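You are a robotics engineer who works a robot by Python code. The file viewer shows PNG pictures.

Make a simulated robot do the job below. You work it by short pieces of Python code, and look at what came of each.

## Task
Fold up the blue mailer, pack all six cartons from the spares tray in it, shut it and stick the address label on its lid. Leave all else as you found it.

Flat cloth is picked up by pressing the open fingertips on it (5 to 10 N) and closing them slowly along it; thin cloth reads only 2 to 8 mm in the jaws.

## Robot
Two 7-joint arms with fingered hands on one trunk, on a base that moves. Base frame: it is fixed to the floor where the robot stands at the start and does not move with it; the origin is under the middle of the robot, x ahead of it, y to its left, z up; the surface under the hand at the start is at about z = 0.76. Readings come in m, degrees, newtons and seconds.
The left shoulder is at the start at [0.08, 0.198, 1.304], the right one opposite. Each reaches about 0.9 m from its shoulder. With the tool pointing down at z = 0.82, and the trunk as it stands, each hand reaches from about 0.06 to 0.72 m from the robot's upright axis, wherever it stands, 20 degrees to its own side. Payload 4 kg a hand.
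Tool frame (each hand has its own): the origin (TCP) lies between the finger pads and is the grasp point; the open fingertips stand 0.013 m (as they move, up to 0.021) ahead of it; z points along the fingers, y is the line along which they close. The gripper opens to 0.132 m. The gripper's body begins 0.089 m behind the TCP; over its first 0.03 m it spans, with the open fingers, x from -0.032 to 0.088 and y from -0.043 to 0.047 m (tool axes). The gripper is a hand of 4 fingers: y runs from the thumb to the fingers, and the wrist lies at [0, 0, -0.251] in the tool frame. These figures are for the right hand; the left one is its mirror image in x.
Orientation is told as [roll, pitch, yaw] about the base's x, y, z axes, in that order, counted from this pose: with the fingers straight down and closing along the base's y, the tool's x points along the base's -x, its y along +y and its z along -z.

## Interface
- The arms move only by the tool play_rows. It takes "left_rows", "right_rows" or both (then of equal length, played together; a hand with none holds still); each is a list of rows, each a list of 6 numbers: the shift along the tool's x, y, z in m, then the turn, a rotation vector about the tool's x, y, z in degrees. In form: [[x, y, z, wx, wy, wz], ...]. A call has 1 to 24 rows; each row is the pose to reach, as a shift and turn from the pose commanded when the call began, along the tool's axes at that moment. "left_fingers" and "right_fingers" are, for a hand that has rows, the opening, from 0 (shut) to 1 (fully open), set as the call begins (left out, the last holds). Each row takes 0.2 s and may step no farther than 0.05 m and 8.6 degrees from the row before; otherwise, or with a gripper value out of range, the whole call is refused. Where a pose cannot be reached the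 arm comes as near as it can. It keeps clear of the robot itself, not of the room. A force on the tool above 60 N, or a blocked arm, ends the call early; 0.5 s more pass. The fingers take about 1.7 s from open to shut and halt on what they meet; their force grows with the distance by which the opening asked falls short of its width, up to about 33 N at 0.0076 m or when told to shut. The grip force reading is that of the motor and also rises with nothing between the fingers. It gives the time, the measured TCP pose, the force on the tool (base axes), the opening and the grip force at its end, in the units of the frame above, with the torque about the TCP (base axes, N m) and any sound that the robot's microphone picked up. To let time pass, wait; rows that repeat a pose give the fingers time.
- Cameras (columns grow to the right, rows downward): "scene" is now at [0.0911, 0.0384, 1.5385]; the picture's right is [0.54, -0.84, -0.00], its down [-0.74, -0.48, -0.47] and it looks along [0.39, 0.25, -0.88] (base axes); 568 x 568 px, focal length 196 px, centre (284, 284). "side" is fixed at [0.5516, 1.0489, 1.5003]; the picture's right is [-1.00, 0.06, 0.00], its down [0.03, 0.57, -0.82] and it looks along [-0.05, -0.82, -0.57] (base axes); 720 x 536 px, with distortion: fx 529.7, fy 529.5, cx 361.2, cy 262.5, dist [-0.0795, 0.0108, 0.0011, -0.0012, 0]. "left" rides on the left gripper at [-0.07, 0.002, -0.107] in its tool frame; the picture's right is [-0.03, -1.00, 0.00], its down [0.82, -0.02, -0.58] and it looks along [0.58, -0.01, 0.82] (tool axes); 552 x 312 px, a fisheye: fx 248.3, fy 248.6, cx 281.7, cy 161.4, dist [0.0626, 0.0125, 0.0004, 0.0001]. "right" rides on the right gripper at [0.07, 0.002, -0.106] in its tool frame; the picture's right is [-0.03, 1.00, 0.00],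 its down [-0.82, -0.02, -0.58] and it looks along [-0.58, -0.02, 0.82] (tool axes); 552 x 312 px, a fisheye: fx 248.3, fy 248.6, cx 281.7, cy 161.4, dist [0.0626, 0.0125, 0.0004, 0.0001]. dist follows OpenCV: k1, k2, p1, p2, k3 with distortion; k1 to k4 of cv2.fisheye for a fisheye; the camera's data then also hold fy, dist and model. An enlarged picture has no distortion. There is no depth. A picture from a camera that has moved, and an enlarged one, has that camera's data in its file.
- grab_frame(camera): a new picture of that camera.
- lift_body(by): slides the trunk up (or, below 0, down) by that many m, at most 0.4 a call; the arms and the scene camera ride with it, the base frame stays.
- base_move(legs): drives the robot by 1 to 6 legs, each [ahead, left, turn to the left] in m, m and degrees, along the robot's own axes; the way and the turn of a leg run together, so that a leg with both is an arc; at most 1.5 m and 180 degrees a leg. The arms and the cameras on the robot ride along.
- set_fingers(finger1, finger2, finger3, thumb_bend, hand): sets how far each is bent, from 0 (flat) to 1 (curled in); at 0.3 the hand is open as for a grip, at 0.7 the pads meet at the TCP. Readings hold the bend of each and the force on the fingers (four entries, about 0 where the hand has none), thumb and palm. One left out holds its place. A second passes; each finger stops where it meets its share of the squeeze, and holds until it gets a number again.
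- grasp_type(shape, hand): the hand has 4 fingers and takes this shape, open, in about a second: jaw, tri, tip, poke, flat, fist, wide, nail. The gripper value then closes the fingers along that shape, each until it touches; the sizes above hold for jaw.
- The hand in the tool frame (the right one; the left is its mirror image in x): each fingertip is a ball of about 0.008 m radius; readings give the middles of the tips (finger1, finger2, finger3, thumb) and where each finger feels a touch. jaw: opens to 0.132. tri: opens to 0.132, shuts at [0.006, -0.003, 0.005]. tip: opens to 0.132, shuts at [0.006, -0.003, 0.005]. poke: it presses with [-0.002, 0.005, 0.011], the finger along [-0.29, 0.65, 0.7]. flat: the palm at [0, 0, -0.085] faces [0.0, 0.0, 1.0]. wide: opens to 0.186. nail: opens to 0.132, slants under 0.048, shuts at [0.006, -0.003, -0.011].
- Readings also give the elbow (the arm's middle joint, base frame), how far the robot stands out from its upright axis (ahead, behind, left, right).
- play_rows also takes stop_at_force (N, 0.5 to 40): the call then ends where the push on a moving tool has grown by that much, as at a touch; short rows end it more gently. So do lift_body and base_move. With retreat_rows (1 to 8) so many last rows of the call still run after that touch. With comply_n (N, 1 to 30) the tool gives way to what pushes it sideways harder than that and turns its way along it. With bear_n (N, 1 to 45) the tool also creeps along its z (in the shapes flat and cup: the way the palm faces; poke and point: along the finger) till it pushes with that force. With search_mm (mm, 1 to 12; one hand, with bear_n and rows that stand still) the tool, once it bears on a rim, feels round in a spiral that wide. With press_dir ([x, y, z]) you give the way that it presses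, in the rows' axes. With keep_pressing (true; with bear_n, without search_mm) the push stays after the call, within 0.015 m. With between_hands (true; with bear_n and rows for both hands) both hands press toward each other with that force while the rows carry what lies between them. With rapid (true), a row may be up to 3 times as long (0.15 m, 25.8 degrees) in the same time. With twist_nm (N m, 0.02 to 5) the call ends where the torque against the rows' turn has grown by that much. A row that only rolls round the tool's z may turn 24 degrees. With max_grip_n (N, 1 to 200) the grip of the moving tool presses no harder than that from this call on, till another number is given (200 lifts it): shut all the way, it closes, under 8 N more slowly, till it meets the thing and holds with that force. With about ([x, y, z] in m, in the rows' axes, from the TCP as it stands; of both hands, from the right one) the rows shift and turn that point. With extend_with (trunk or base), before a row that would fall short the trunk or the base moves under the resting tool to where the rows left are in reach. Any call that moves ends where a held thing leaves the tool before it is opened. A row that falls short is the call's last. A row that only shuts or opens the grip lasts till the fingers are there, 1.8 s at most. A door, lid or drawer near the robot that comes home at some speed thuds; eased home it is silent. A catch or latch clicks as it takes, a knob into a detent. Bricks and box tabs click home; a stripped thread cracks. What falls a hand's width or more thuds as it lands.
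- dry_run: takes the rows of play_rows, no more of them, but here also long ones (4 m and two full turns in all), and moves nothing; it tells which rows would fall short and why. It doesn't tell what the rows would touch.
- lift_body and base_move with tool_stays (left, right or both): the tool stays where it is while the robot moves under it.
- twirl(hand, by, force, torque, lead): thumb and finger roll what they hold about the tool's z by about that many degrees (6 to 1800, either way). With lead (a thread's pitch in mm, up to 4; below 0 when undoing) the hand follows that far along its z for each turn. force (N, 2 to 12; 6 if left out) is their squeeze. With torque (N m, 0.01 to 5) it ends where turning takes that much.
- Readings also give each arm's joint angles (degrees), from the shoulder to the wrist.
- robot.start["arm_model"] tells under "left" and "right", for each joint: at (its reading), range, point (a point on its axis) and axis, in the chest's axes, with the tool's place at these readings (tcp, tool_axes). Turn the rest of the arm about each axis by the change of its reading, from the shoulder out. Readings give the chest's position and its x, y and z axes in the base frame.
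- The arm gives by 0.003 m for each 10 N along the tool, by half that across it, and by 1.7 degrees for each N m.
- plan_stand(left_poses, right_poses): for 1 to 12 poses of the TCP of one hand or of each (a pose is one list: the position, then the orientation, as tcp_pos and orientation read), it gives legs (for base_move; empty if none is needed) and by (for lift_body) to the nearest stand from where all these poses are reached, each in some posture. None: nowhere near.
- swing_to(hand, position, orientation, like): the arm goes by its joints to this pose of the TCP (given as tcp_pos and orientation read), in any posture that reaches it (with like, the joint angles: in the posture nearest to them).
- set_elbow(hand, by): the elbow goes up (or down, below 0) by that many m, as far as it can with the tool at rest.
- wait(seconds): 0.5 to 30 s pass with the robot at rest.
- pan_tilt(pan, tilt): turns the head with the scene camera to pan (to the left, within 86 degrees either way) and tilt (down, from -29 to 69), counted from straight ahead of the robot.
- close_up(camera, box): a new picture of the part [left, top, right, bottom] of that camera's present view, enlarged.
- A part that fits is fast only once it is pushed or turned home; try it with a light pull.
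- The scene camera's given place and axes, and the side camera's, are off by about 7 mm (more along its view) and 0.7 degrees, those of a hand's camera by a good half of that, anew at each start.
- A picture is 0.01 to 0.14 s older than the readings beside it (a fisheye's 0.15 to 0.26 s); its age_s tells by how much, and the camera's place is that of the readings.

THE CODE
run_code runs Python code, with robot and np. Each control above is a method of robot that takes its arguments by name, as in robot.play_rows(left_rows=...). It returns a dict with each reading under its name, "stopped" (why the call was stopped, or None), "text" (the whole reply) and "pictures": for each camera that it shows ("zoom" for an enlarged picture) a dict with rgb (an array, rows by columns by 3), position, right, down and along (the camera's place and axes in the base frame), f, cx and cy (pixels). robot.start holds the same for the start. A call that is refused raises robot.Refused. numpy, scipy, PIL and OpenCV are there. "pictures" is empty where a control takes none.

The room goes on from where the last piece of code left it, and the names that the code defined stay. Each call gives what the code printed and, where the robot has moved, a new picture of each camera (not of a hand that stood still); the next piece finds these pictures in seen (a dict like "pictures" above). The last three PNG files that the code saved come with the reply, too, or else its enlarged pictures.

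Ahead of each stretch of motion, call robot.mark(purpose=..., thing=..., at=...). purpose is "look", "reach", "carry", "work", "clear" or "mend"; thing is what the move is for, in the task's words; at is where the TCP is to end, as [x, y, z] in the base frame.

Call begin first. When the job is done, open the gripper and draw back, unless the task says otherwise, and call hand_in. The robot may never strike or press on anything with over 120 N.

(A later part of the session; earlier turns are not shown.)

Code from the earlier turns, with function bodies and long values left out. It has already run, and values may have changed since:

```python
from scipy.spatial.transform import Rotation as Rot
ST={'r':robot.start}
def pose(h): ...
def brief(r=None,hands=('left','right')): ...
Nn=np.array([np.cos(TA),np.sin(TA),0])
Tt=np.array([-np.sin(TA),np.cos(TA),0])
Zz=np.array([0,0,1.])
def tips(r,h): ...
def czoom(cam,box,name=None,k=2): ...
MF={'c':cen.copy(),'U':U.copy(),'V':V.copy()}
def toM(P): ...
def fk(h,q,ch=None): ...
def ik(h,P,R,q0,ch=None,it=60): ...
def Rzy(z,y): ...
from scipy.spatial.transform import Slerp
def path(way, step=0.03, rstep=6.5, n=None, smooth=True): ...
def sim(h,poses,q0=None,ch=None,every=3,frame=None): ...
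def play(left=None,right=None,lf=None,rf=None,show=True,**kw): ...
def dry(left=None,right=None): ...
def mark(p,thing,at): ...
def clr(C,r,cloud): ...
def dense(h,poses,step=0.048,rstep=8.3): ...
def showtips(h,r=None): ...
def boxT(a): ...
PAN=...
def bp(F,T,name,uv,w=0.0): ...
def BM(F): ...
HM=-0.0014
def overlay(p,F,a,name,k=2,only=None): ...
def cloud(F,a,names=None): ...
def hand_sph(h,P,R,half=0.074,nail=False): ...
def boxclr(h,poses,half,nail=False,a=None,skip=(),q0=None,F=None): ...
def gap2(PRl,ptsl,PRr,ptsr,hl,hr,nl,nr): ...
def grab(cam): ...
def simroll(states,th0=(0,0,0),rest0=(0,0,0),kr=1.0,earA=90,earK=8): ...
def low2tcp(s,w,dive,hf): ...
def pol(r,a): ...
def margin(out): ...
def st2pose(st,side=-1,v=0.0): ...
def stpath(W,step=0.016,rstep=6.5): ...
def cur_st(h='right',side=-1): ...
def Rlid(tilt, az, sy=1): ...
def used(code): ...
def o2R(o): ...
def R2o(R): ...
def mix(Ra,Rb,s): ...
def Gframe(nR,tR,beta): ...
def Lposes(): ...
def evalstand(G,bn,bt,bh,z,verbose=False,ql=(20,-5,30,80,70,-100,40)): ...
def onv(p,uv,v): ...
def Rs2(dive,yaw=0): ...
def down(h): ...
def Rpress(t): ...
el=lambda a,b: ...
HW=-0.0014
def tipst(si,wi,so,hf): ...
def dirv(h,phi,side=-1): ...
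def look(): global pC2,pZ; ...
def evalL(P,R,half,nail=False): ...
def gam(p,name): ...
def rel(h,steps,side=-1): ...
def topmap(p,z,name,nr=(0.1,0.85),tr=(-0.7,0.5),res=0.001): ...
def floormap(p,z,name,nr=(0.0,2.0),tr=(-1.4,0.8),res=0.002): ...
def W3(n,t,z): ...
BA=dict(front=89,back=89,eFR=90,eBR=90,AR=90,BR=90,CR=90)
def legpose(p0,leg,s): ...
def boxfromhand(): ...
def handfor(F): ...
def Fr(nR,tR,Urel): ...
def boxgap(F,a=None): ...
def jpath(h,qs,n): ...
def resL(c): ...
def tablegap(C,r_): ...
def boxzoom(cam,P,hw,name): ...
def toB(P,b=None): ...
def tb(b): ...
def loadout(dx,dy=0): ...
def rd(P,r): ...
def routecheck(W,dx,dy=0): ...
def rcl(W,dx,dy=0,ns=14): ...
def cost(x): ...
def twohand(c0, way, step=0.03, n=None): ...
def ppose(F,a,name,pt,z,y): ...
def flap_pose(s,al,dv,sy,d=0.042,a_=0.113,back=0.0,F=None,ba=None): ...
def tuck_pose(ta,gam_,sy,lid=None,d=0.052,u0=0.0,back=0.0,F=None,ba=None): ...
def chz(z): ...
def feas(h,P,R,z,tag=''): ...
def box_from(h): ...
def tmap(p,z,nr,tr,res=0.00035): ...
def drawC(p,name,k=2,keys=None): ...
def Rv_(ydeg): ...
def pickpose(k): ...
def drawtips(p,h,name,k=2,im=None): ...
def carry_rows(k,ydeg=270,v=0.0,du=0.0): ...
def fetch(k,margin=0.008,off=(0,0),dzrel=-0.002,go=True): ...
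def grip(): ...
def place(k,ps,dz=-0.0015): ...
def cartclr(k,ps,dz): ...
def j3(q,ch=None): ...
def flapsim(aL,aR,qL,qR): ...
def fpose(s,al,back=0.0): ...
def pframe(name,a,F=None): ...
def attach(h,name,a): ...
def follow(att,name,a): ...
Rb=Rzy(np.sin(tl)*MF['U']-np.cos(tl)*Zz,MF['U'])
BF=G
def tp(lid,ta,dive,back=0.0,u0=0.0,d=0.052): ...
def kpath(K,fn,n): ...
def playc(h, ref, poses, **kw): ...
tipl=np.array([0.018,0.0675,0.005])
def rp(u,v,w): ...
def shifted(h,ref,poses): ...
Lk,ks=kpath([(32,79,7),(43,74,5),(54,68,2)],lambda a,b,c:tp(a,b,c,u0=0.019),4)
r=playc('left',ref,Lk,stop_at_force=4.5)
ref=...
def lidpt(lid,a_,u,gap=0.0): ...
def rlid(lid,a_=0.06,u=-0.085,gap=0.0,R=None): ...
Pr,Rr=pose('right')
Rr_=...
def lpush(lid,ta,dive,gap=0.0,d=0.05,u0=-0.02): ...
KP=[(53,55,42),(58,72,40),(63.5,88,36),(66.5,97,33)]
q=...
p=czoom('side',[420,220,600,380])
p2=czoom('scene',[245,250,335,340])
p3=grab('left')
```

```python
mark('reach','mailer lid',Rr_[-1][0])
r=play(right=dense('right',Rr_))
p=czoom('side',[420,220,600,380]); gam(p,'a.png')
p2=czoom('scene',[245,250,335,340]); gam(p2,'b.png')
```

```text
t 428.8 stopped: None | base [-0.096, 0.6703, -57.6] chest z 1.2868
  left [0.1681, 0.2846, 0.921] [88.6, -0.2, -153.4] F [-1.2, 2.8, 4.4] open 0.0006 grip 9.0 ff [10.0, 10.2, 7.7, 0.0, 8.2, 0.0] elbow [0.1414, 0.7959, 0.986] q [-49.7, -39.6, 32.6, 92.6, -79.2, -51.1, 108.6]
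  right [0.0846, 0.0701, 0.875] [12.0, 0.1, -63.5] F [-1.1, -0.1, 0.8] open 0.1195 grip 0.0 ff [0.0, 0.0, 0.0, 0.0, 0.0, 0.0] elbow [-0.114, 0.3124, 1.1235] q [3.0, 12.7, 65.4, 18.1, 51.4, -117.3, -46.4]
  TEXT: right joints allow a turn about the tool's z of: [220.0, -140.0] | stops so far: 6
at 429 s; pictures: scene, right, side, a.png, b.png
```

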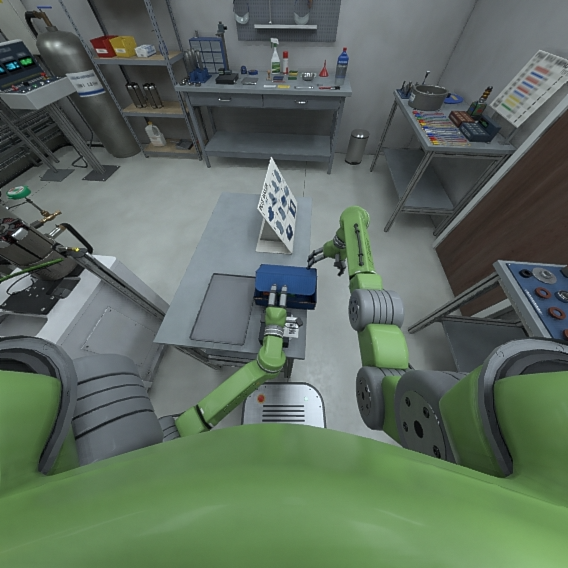

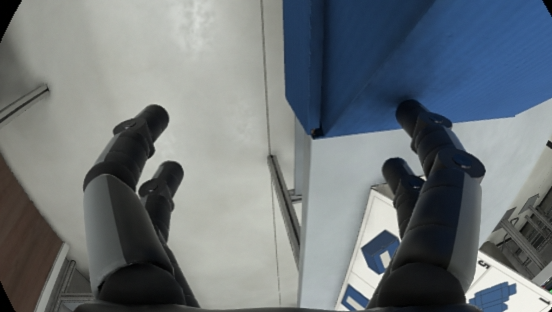

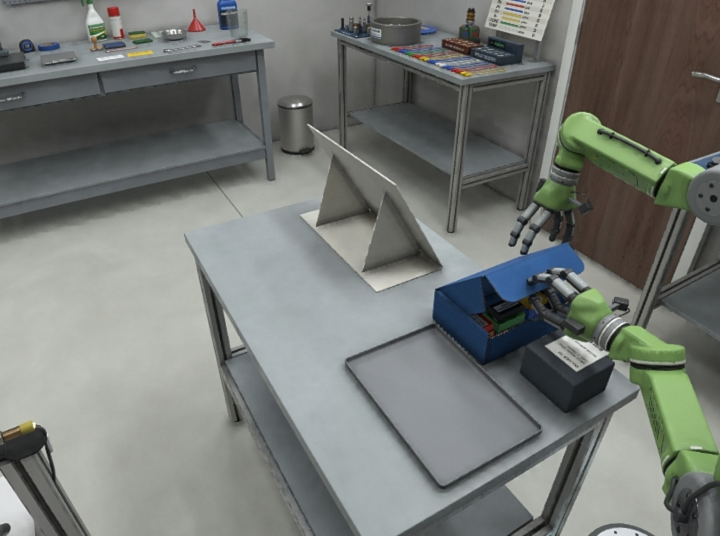

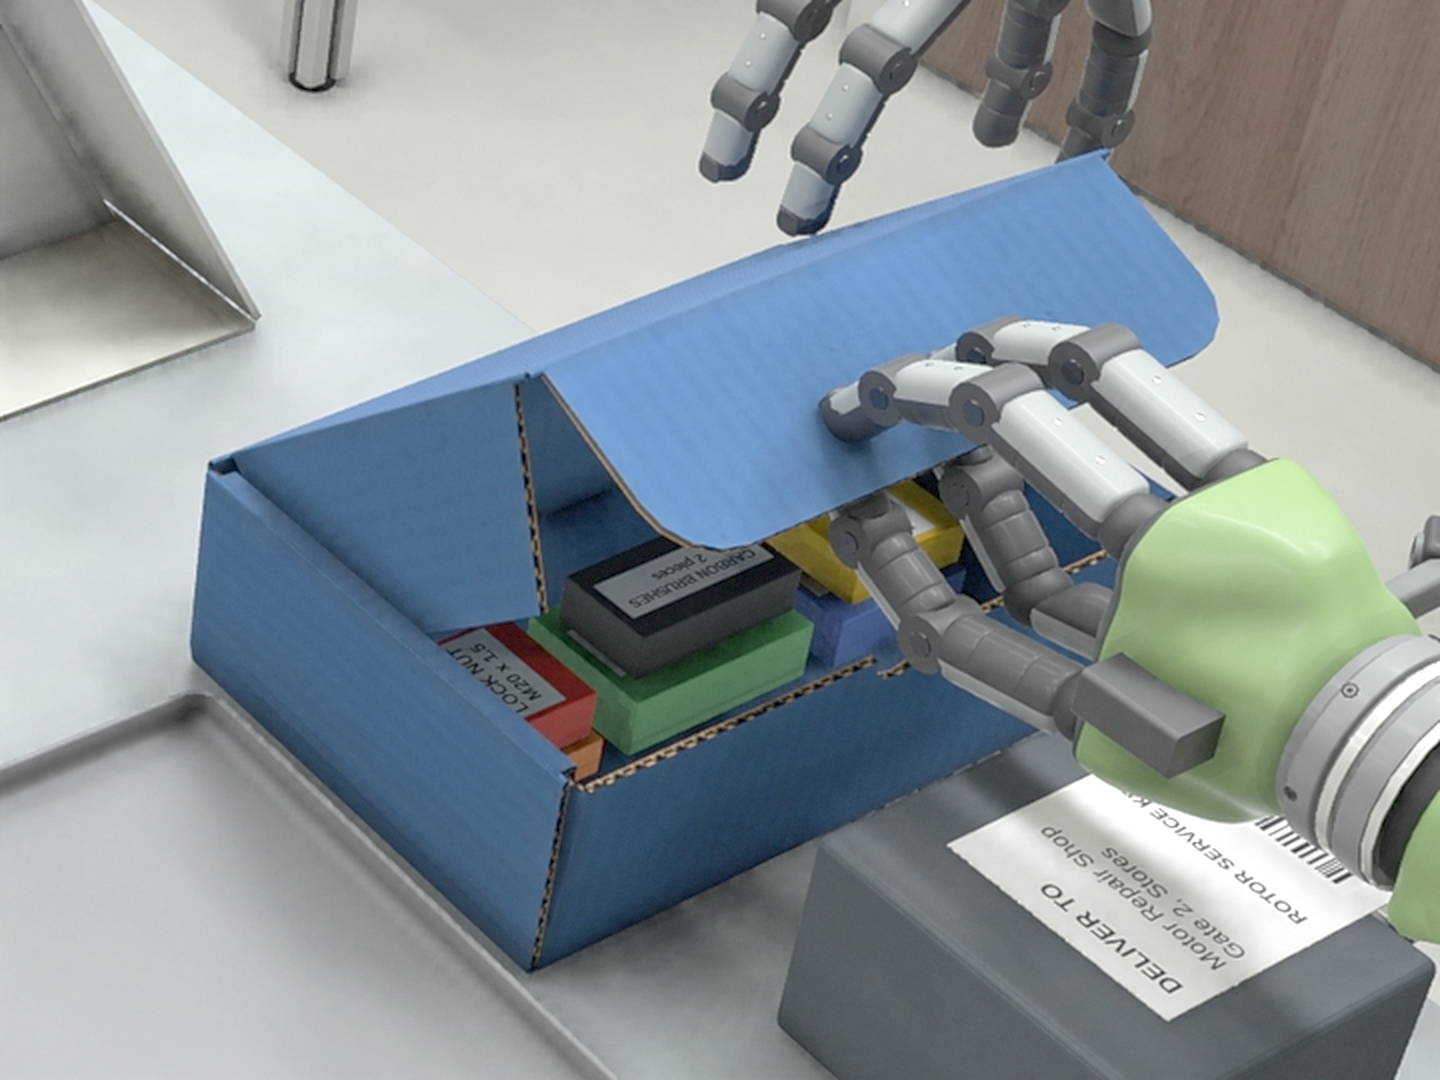

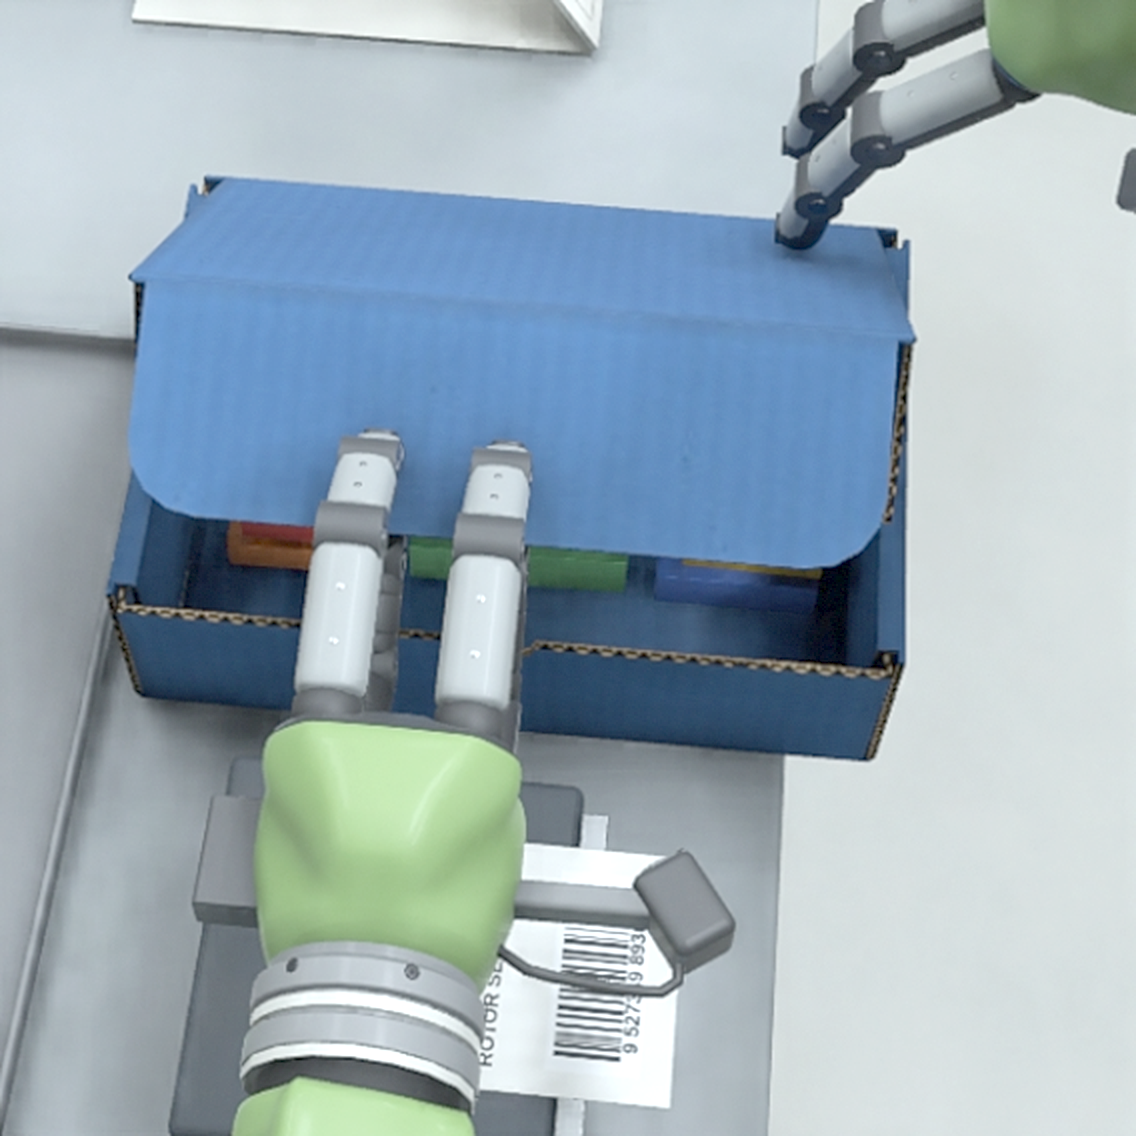

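```python
PL,RL=pose('left')
a1=dict(BA,lid=54,tuck=55)
Pq,Rq=lpush(54,55,42,0.008)
Rm=Rot.from_matrix(RL); 
def slerpR(Ra,Rb_,s): return Slerp([0,1],Rot.from_matrix([Ra,Rb_]))([s]).as_matrix()[0]
V=MF['V'];U=MF['U']
w1=(PL-0.028*V+0.004*Zz,slerpR(RL,Rq,0.12))
w2=(PL-0.040*V+0.026*Zz,slerpR(RL,Rq,0.45))
w3=(Pq-0.014*V+0.008*Zz,slerpR(RL,Rq,0.85))
La=path([(PL,RL),w1],n=2)
Lb=path([w1,w2,w3,(Pq,Rq)],step=0.02,rstep=6)
boxclr('left',La,0.023,a=a1); 
boxclr('left',La+Lb,[0.023]*2+list(np.linspace(0.023,0.013,len(Lb))),a=a1)
def inB(P): return np.round((np.atleast_2d(P)-MF['c'])@BM(MF),4)
print(inB([p[0] for p in La+Lb]))
print(inB(tips(ST['r'],'right')), inB(lidpt(53,0.06,-0.085)))
```

```text
tuck10 tuck15 | q [-54 -46  37  97 -68 -56 102] err 0.000
tuck10 tuck15 tuck15 tuck18 tuck20 tuck18 tuck16 tuck7 | q [-47 -43  68  90  -3 -92  65] err 0.000
[[ 0.0196 -0.0989  0.1595]
 [ 0.0196 -0.1129  0.1615]
 [ 0.0222 -0.121   0.1726]
 [ 0.0204 -0.1245  0.1816]
 [ 0.0118 -0.1238  0.189 ]
 [-0.0069 -0.1164  0.1955]
 [-0.0201 -0.1057  0.1983]
 [-0.02   -0.092   0.1903]]
[[-0.0843  0.051   0.1205]
 [-0.0859  0.0872  0.1211]
 [-0.2176  0.0858  0.0926]
 [-0.2181  0.0499  0.0932]] [[-0.085   0.0487  0.1207]]
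at 429 s; pictures: none, as the robot has not moved
```

```python
mark('clear','mailer tuck flap',w1[0])
Pr,Rr0=pose('right')
tgt=rlid(57,0.06,-0.085,0.0)
r=play(right=[((Pr+tgt[0])/2,tgt[1]),tgt],show=False)
refR=tgt
r=play(left=[pose('left')],lf=0.030/0.186,show=False)
brief()
r=play(left=path([pose('left'),w1],n=2),show=False)
mark('reach','mailer tuck flap',Pq)
r=play(left=dense('left',Lb),lf=0.010/0.186)
p=czoom('side',[420,220,600,380]); overlay(p,MF,a1,'a.png',only=['lid','tuck','front','dL'])
p2=czoom('scene',[245,250,335,340]); overlay(p2,MF,a1,'b.png',only=['lid','tuck','front'])
print(inB(tips(r,'right')), inB(tips(r,'left')))
```

```text
t 432.0 stopped: None | base [-0.096, 0.6703, -57.6] chest z 1.2872
  left [0.1678, 0.2839, 0.921] [88.5, -0.1, -152.9] F [0.7, 0.3, -0.9] open 0.03 grip 0.0 ff [0.1, 0.1, 0.0, 0.1, 0.0, 0.0] elbow [0.1466, 0.7967, 0.9861] q [-50.3, -39.4, 32.6, 92.4, -78.6, -52.5, 108.8]
  right [0.0812, 0.0752, 0.8738] [12.5, 0.1, -63.0] F [1.1, -0.9, 2.7] open 0.1193 grip 0.0 ff [2.7, 0.0, 0.1, 0.0, 0.1, 0.0] elbow [-0.1165, 0.3176, 1.1226] q [3.2, 10.9, 66.8, 18.6, 52.1, -117.7, -46.6]
t 434.6 stopped: None | base [-0.096, 0.6703, -57.6] chest z 1.2877
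  left [0.1292, 0.2697, 0.9524] [47.7, 0.2, -153.1] F [0.5, 0.3, -0.4] open 0.0088 grip 0.1 ff [0.0, 0.0, 0.0, 0.0, 0.0, 0.0] elbow [0.1192, 0.7185, 1.0268] q [-47.1, -42.4, 66.8, 90.7, -2.7, -92.5, 65.6]
  right [0.0812, 0.0749, 0.8727] [12.3, 0.2, -63.2] F [1.5, -1.3, 3.2] open 0.1192 grip 0.1 ff [2.7, 0.1, 0.0, 0.0, 0.0, 0.0] elbow [-0.1189, 0.3213, 1.1213] q [3.2, 10.8, 66.9, 18.7, 52.0, -117.8, -46.6]
  TEXT: left joints allow a turn about the tool's z of: [230.0, -100.0] | stops so far: 6
[[-0.0844  0.0444  0.1183]
 [-0.0868  0.081   0.1191]
 [-0.2183  0.0803  0.0899]
 [-0.219   0.0444  0.0905]] [[-0.0401 -0.0776  0.1952]
 [-0.0033 -0.0767  0.195 ]
 [-0.0036 -0.0933  0.1748]
 [-0.0392 -0.0937  0.1751]]
at 435 s; pictures: scene, right, left, side, a.png, b.png
```

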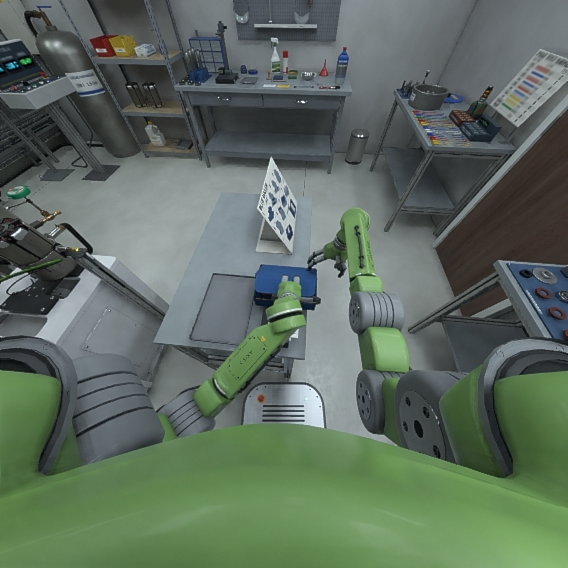

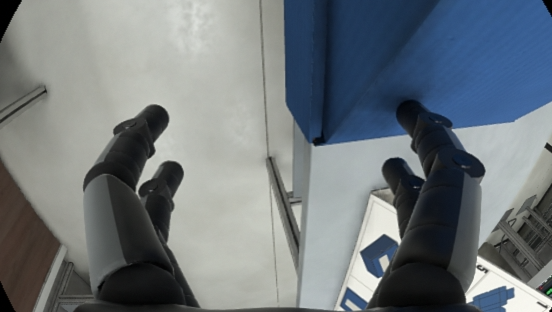

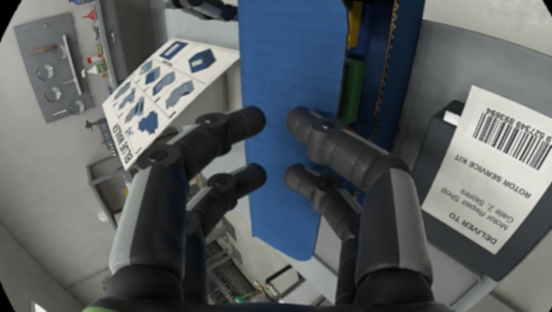

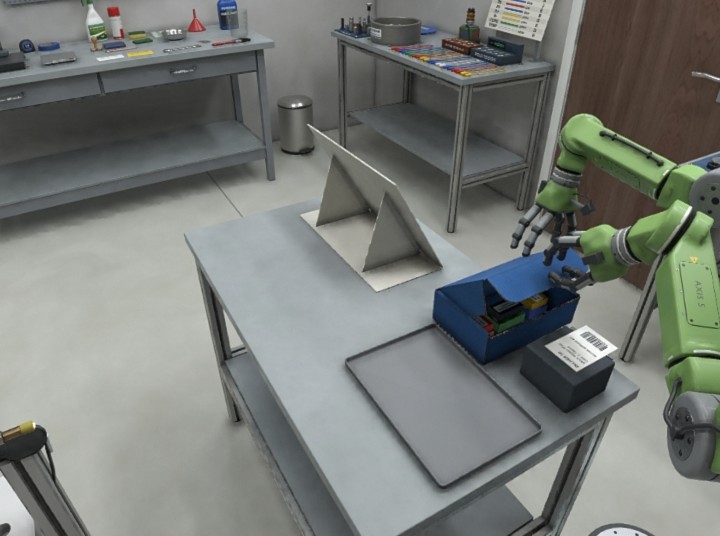

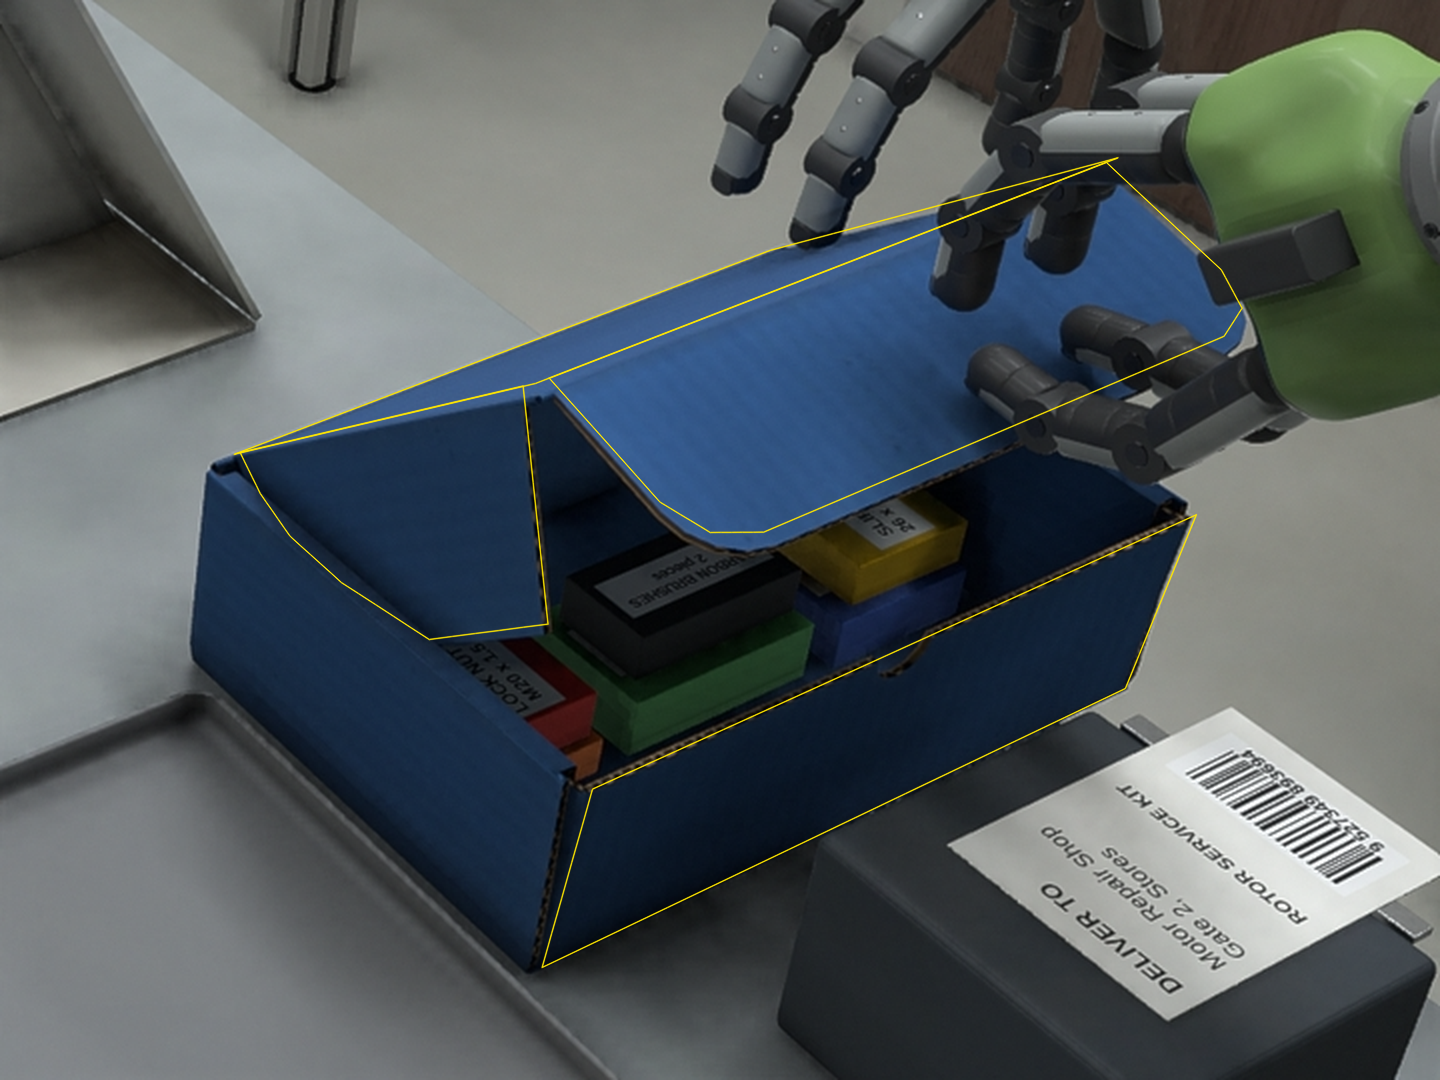

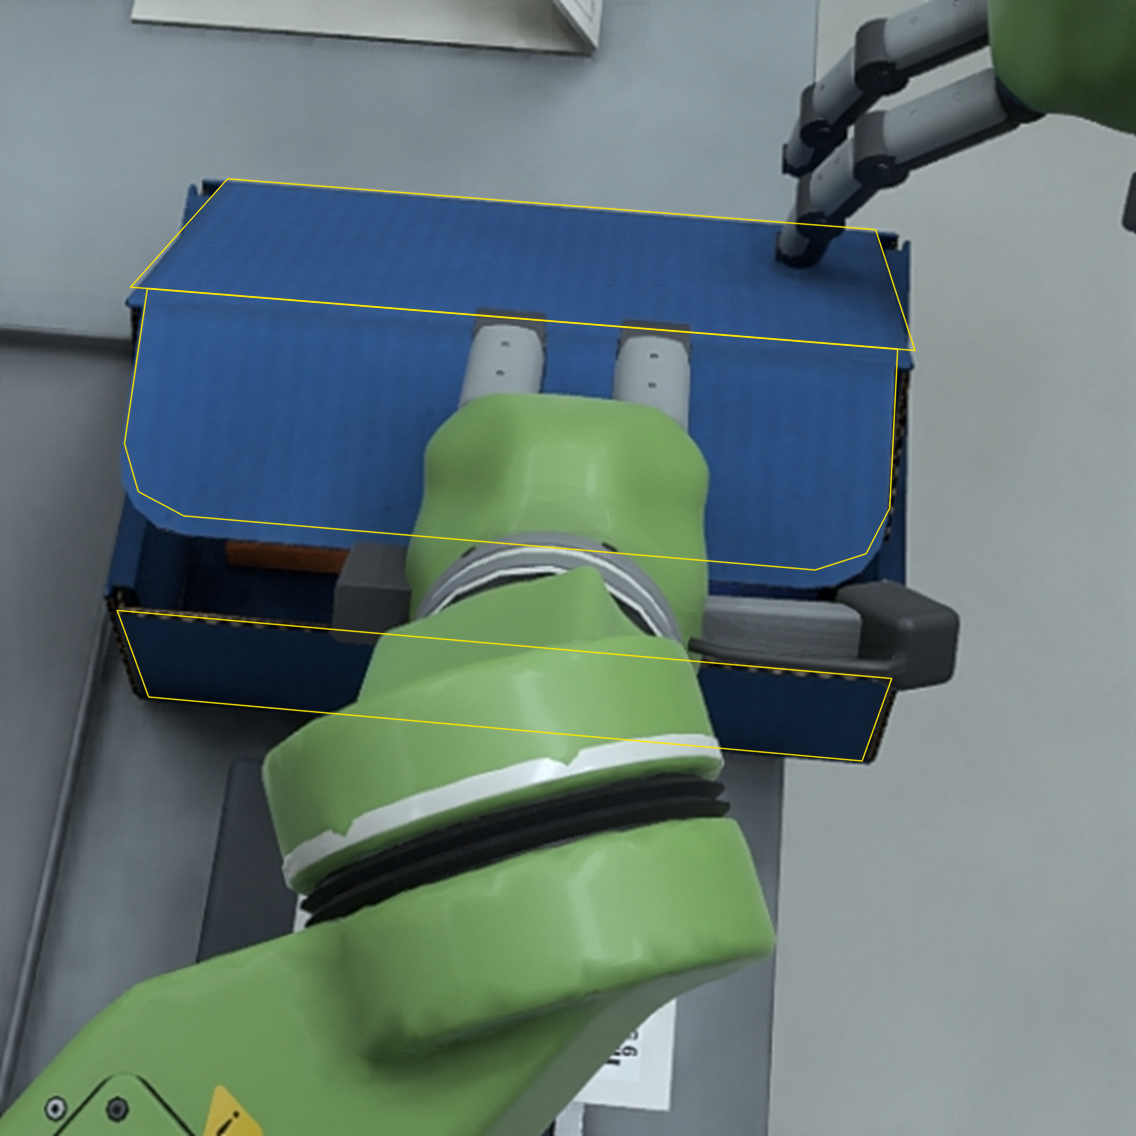

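```python
print(inB([lidpt(l,0.06,-0.085) for l in (55,56,57,58)]))
KP=[(56,55,42),(59,72,40),(63.5,88,36),(66.5,97,33)]
Lk,ks=kpath(KP,lambda l,t,d:lpush(l,t,d),8)
Lk=[lpush(*KP[0])]+Lk; ks=np.r_[[KP[0]],ks]
Rk=[rlid(k[0]) for k in ks]
for k,l in zip(ks,Lk):
    c,Q=pframe('tuck',dict(BA,lid=k[0],tuck=k[1])); print(np.round(k,1), inB(l[0]), 'tip',inB(c+Q@np.array([0,0.317+0.068,0])))
boxclr('left',Lk,0.013,a=dict(BA,lid=66.5,tuck=97),skip=('tuck',))
dry(left=Lk)
```

```text
[[-0.085   0.0471  0.1193]
 [-0.085   0.0463  0.1186]
 [-0.085   0.0455  0.1179]
 [-0.085   0.0448  0.1171]]
[56. 55. 42.] [[-0.02   -0.0935  0.1761]] tip [[ 0.     -0.1026  0.1528]]
[56.8 60.5 41.5] [[-0.02   -0.0942  0.1678]] tip [[-0.     -0.1013  0.144 ]]
[57.8 66.  40.9] [[-0.02   -0.0943  0.1593]] tip [[ 0.     -0.0995  0.1351]]
[58.8 71.2 40.1] [[-0.02   -0.0938  0.1507]] tip [[ 0.     -0.0971  0.1265]]
[60.  76.3 39.2] [[-0.02   -0.0928  0.1423]] tip [[-0.     -0.0942  0.118 ]]
[61.4 81.2 37.9] [[-0.02   -0.0914  0.1338]] tip [[-0.     -0.091   0.1097]]
[62.9 86.1 36.5] [[-0.02   -0.0897  0.1254]] tip [[ 0.     -0.0872  0.1014]]
[64.6 91.4 34.9] [[-0.02   -0.0884  0.1175]] tip [[ 0.     -0.0825  0.0932]]
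[66.5 97.  33. ] [[-0.02   -0.0865  0.1091]] tip [[ 0.     -0.0769  0.085 ]]
lid35 lid29 lid24 lid21 lid18 lid18 lid20 lid22 front13 | q [-50 -40  52  87 -24 -69  73] err 0.000
every row is in reach
left fingertips at the last pose, as now bent (base frame): [[0.121, 0.251, 0.882], [0.153, 0.268, 0.882], [0.147, 0.279, 0.86], [0.115, 0.263, 0.86]]
at 435 s; pictures: scene, side
```

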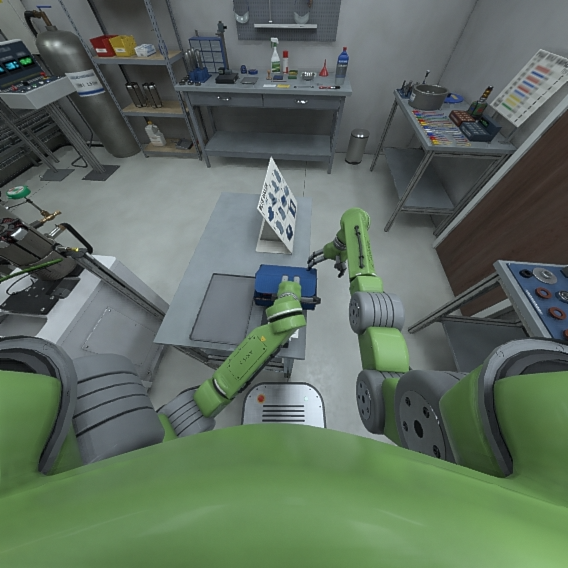

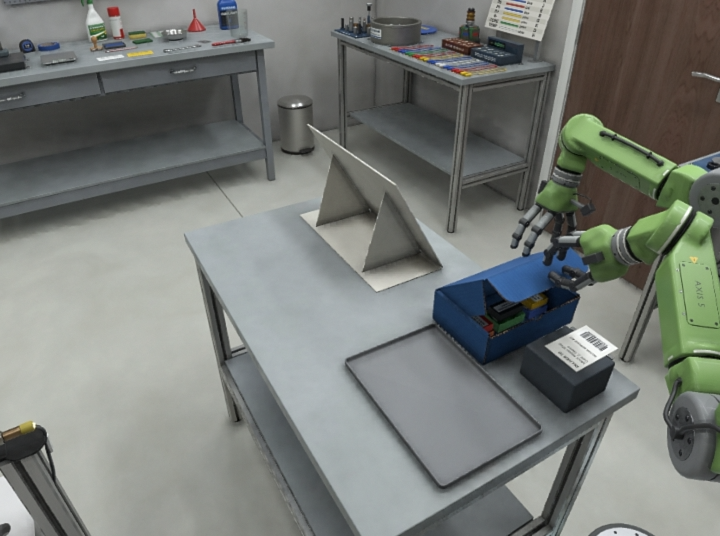

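```python
Rk=[rlid(k[0]+1.5) for k in ks]
mark('work','mailer tuck flap',Lk[-1][0])
r=play(left=Lk,right=Rk,stop_at_force=12)
a1=dict(BA,lid=66.5,tuck=97)
p=czoom('side',[420,220,600,380]); overlay(p,MF,a1,'a.png',only=['lid','tuck','front','dL'])
p2=czoom('scene',[245,250,335,340]); overlay(p2,MF,a1,'b.png',only=['lid','tuck','front'])
p3=grab('left'); gam(p3,'c.png')
print(inB(tips(r,'right')), inB(tips(r,'left')))
```

```text
t 438.2 stopped: None | base [-0.096, 0.6703, -57.6] chest z 1.2878
  left [0.1289, 0.2709, 0.8747] [56.9, -0.1, -153.0] F [-1.7, 1.1, 1.0] open 0.0105 grip 0.1 ff [0.0, 0.0, 0.8, 0.0, 2.0, 0.0] elbow [0.1305, 0.7526, 1.0034] q [-50.7, -41.3, 52.1, 87.8, -24.2, -70.2, 73.8]
  right [0.0796, 0.0821, 0.8617] [11.6, -0.3, -62.9] F [-0.7, -0.1, -0.5] open 0.1185 grip 0.0 ff [0.0, 0.1, 0.1, 0.1, 0.0, 0.1] elbow [-0.1177, 0.3302, 1.1131] q [2.5, 8.0, 67.5, 20.3, 50.5, -116.5, -47.3]
  TEXT: left joints allow a turn about the tool's z of: [250.0, -100.0] | right joints allow a turn about the tool's z of: [220.0, -140.0] | stops so far: 6
[[-0.0826  0.0368  0.1063]
 [-0.0847  0.0734  0.1074]
 [-0.2166  0.0736  0.0798]
 [-0.2175  0.0377  0.0802]] [[-0.0397 -0.0799  0.1194]
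 [-0.0029 -0.0791  0.1191]
 [-0.0034 -0.0941  0.0974]
 [-0.0387 -0.0936  0.0976]]
at 438 s; pictures: scene, right, left, side, a.png, b.png, c.png
```

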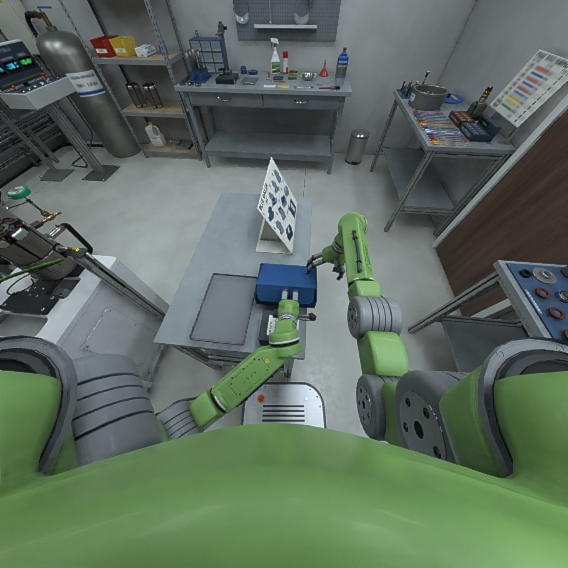

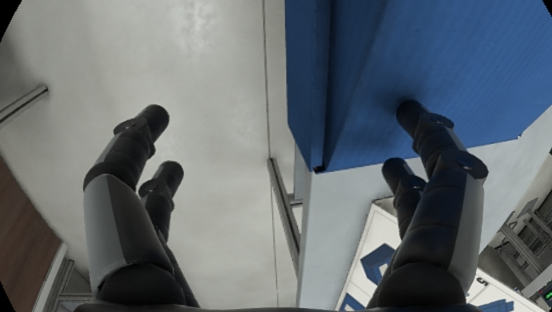

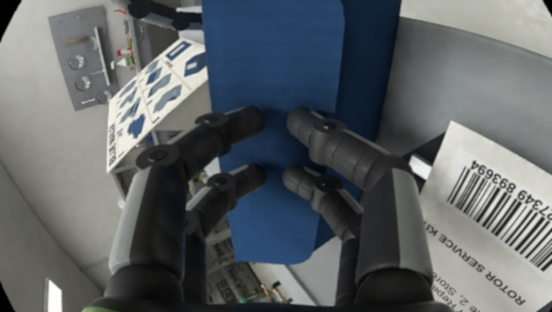

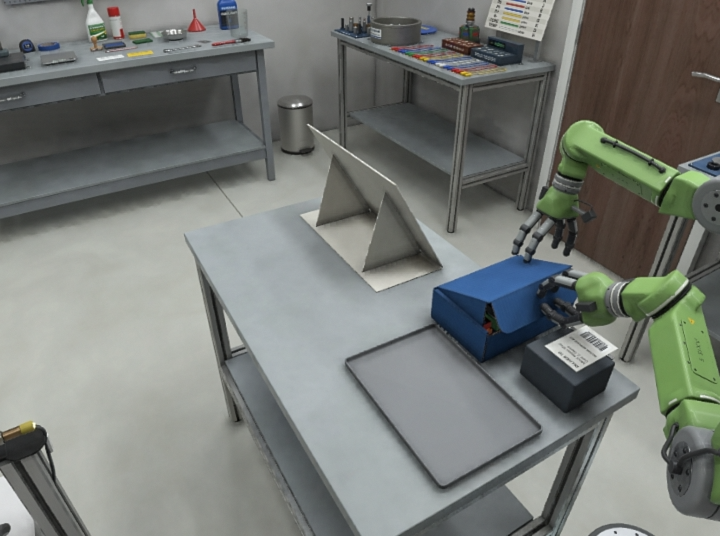

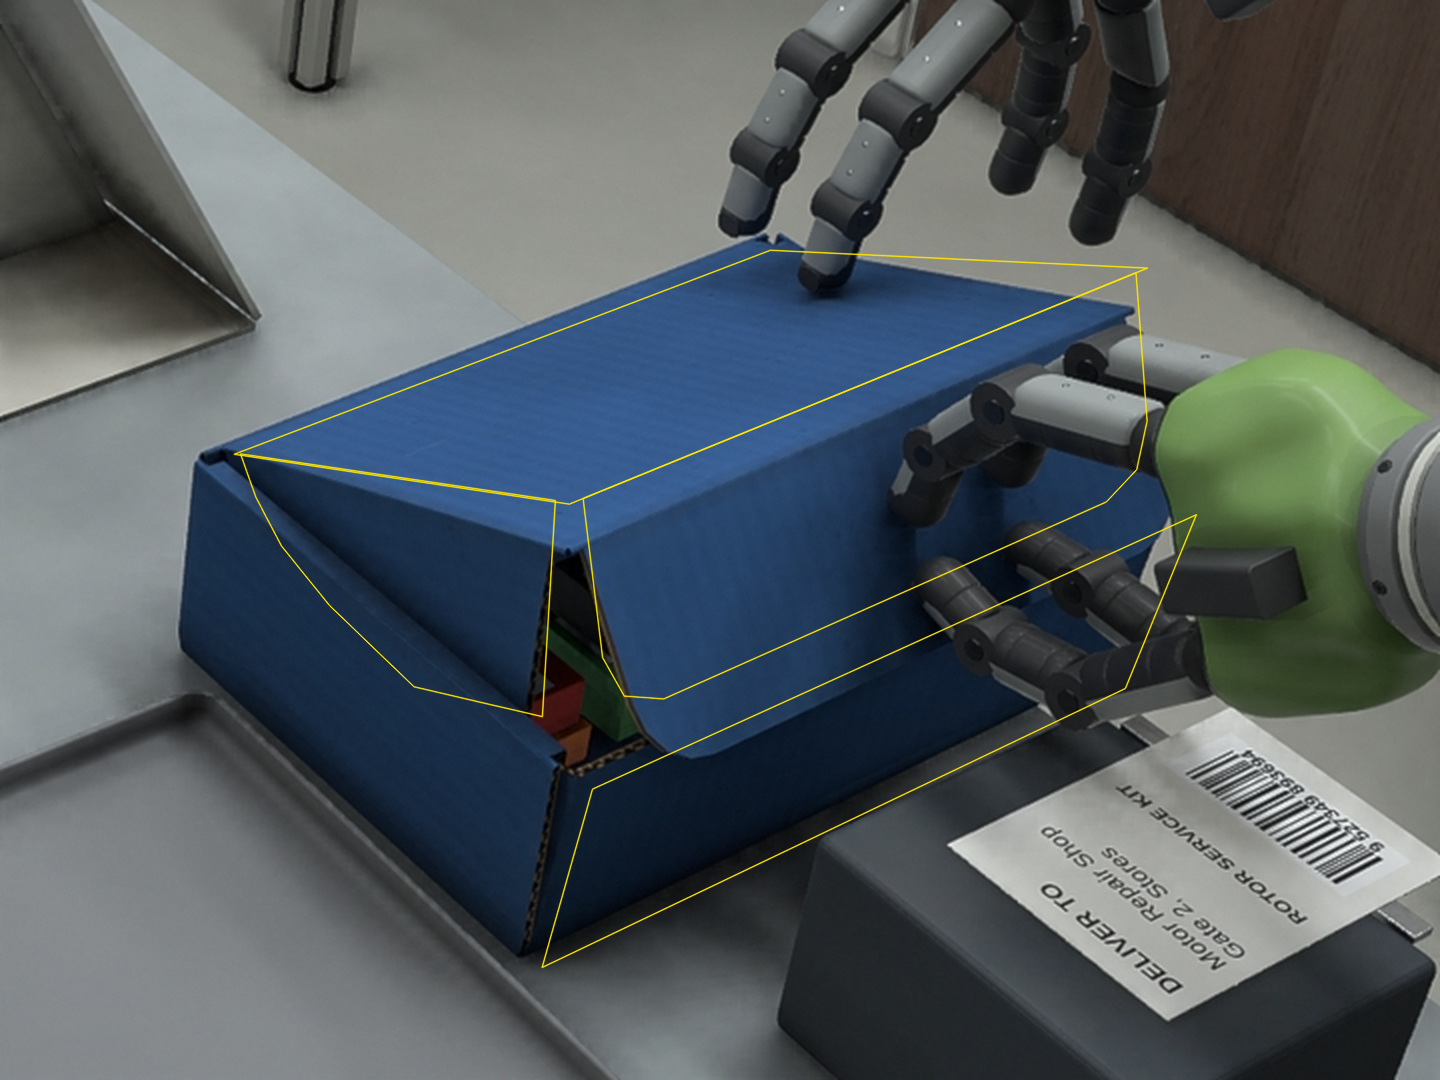

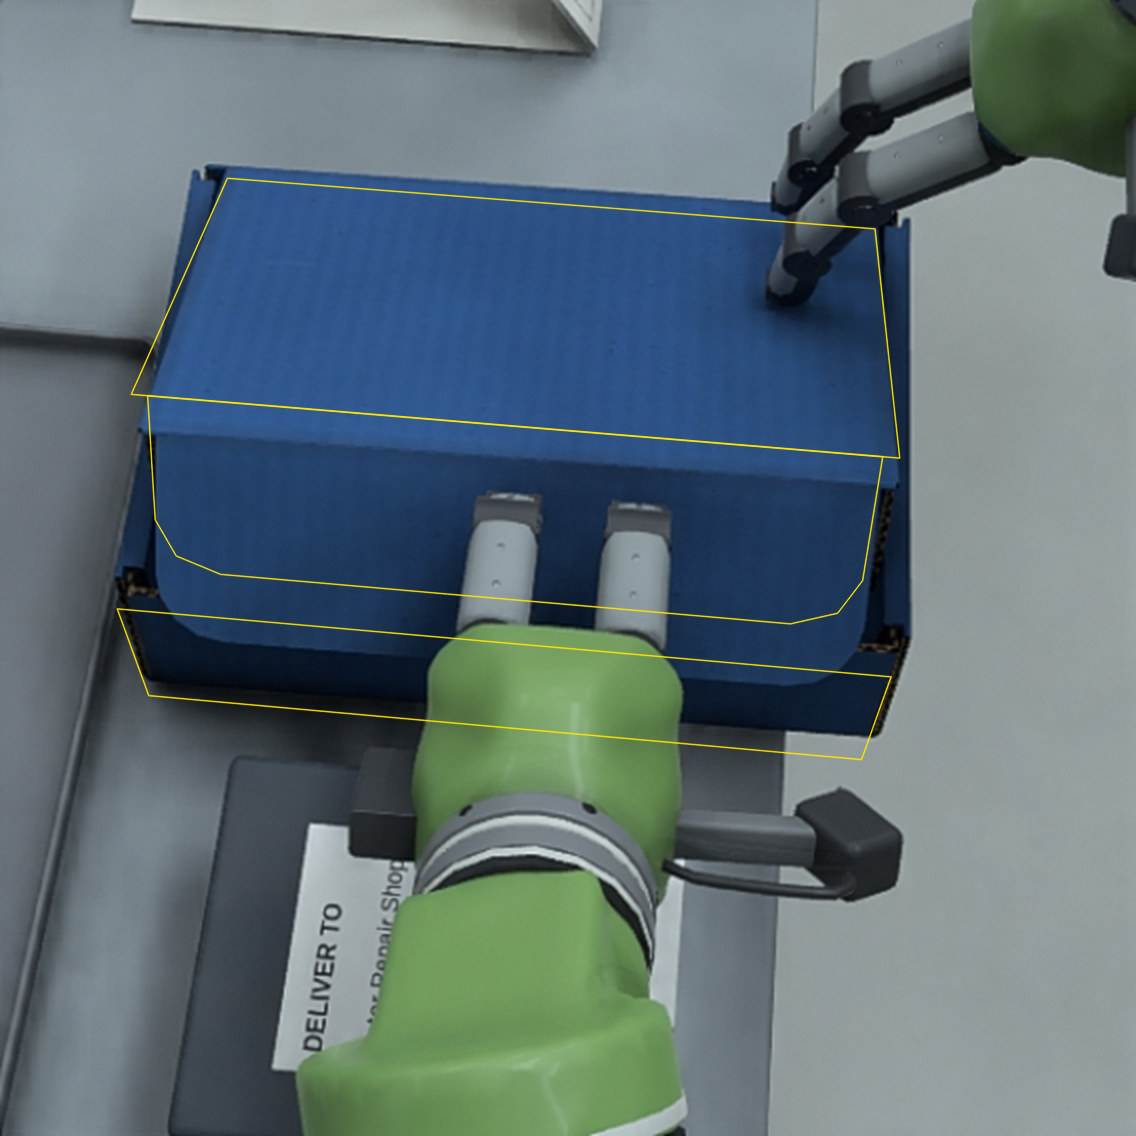

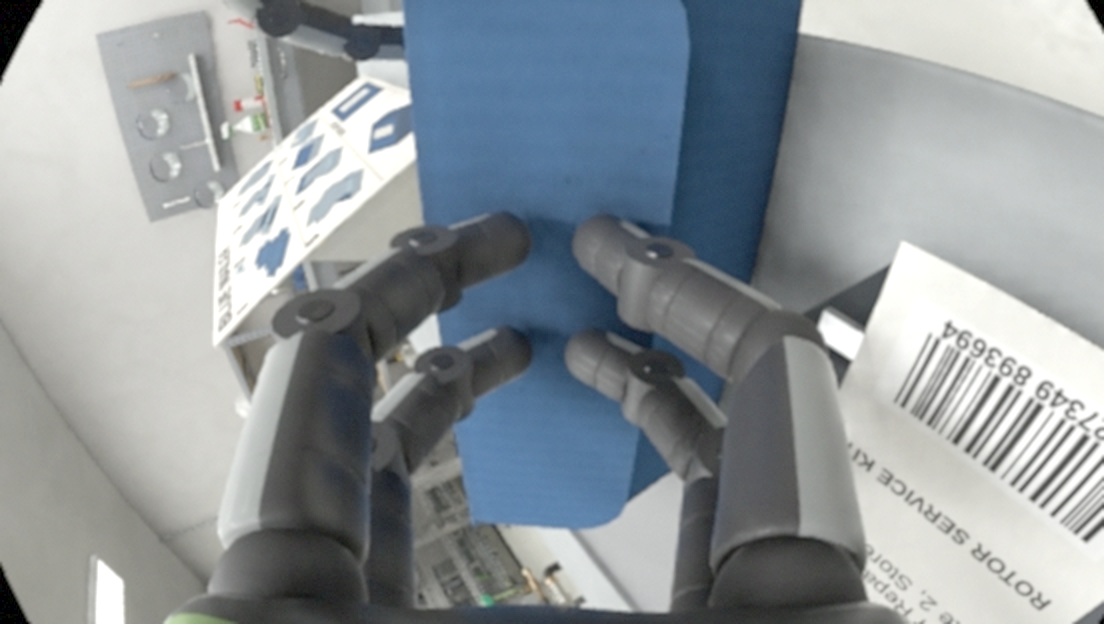

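```python
print(PAN); print(HM,HW)
gam(p,'a.png'); gam(p2,'b.png')
print(MF)
```

```text
{'base': [(-0.125, -0.0815), (0.125, -0.0815), (0.125, 0.0815), (-0.125, 0.0815)], 'front': [(-0.123, -0.157), (0.123, -0.157), (0.123, -0.0815), (-0.123, -0.0815)], 'back': [(-0.123, 0.0815), (0.123, 0.0815), (0.123, 0.157), (-0.123, 0.157)], 'lid': [(-0.115, 0.157), (0.115, 0.157), (0.115, 0.317), (-0.115, 0.317)], 'tuck': [(-0.11, 0.317), (-0.11, 0.365), (-0.104, 0.379), (-0.09, 0.385), (0.09, 0.385), (0.104, 0.379), (0.11, 0.365), (0.11, 0.317)], 'eBL': [(0.122, 0.085), (0.196, 0.085), (0.2, 0.089), (0.2, 0.139), (0.175, 0.151), (0.122, 0.1545)], 'eFL': [(0.122, -0.085), (0.196, -0.085), (0.2, -0.089), (0.2, -0.139), (0.175, -0.151), (0.122, -0.1545)], 'dL': [(0.114, 0.159), (0.128, 0.163), (0.143, 0.172), (0.16, 0.192), (0.181, 0.228), (0.181, 0.287), (0.114, 0.31)], 'AL': [(0.125, -0.083), (0.201, -0.083), (0.201, 0.083), (0.125, 0.083)], 'BL': [(0.201, -0.079), (0.2076, -0.079), (0.2076, 0.079), (0.201, 0.079)], 'CL': [(0.207, -0.079), (0.2806, -0.0757), (0.2806, 0.0757), (0.207, 0.079)], 'eBR': [(-0.122, 0.085), (-0.196, 0.085), (-0.2, 0.089), (-0.2, 0.139), (-0.175, 0.151), (-0.122, 0.1545)], 'eFR': [(-0.122, -0.085), (-0.196, -0.085), (-0.2, -0.089), (-0.2, -0.139), (-0.175, -0.151), (-0.122, -0.1545)], 'dR': [(-0.114, 0.159), (-0.128, 0.163), (-0.143, 0.172), (-0.16, 0.192), (-0.181, 0.228), (-0.181, 0.287), (-0.114, 0.31)], 'AR': [(-0.125, -0.083), (-0.201, -0.083), (-0.201, 0.083), (-0.125, 0.083)], 'BR': [(-0.201, -0.079), (-0.207, -0.079), (-0.207, 0.079), (-0.201, 0.079)], 'CR': [(-0.207, -0.079), (-0.2806, -0.0757), (-0.2806, 0.0757), (-0.207, 0.079)]}
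-0.0014 -0.0014
{'c': array([0.18913726, 0.20001051, 0.7635    ]), 'U': array([0.89142169, 0.45317477, 0.        ]), 'V': array([ 0.45317477, -0.89142169,  0.        ])}
at 438 s; pictures: a.png, b.png
```

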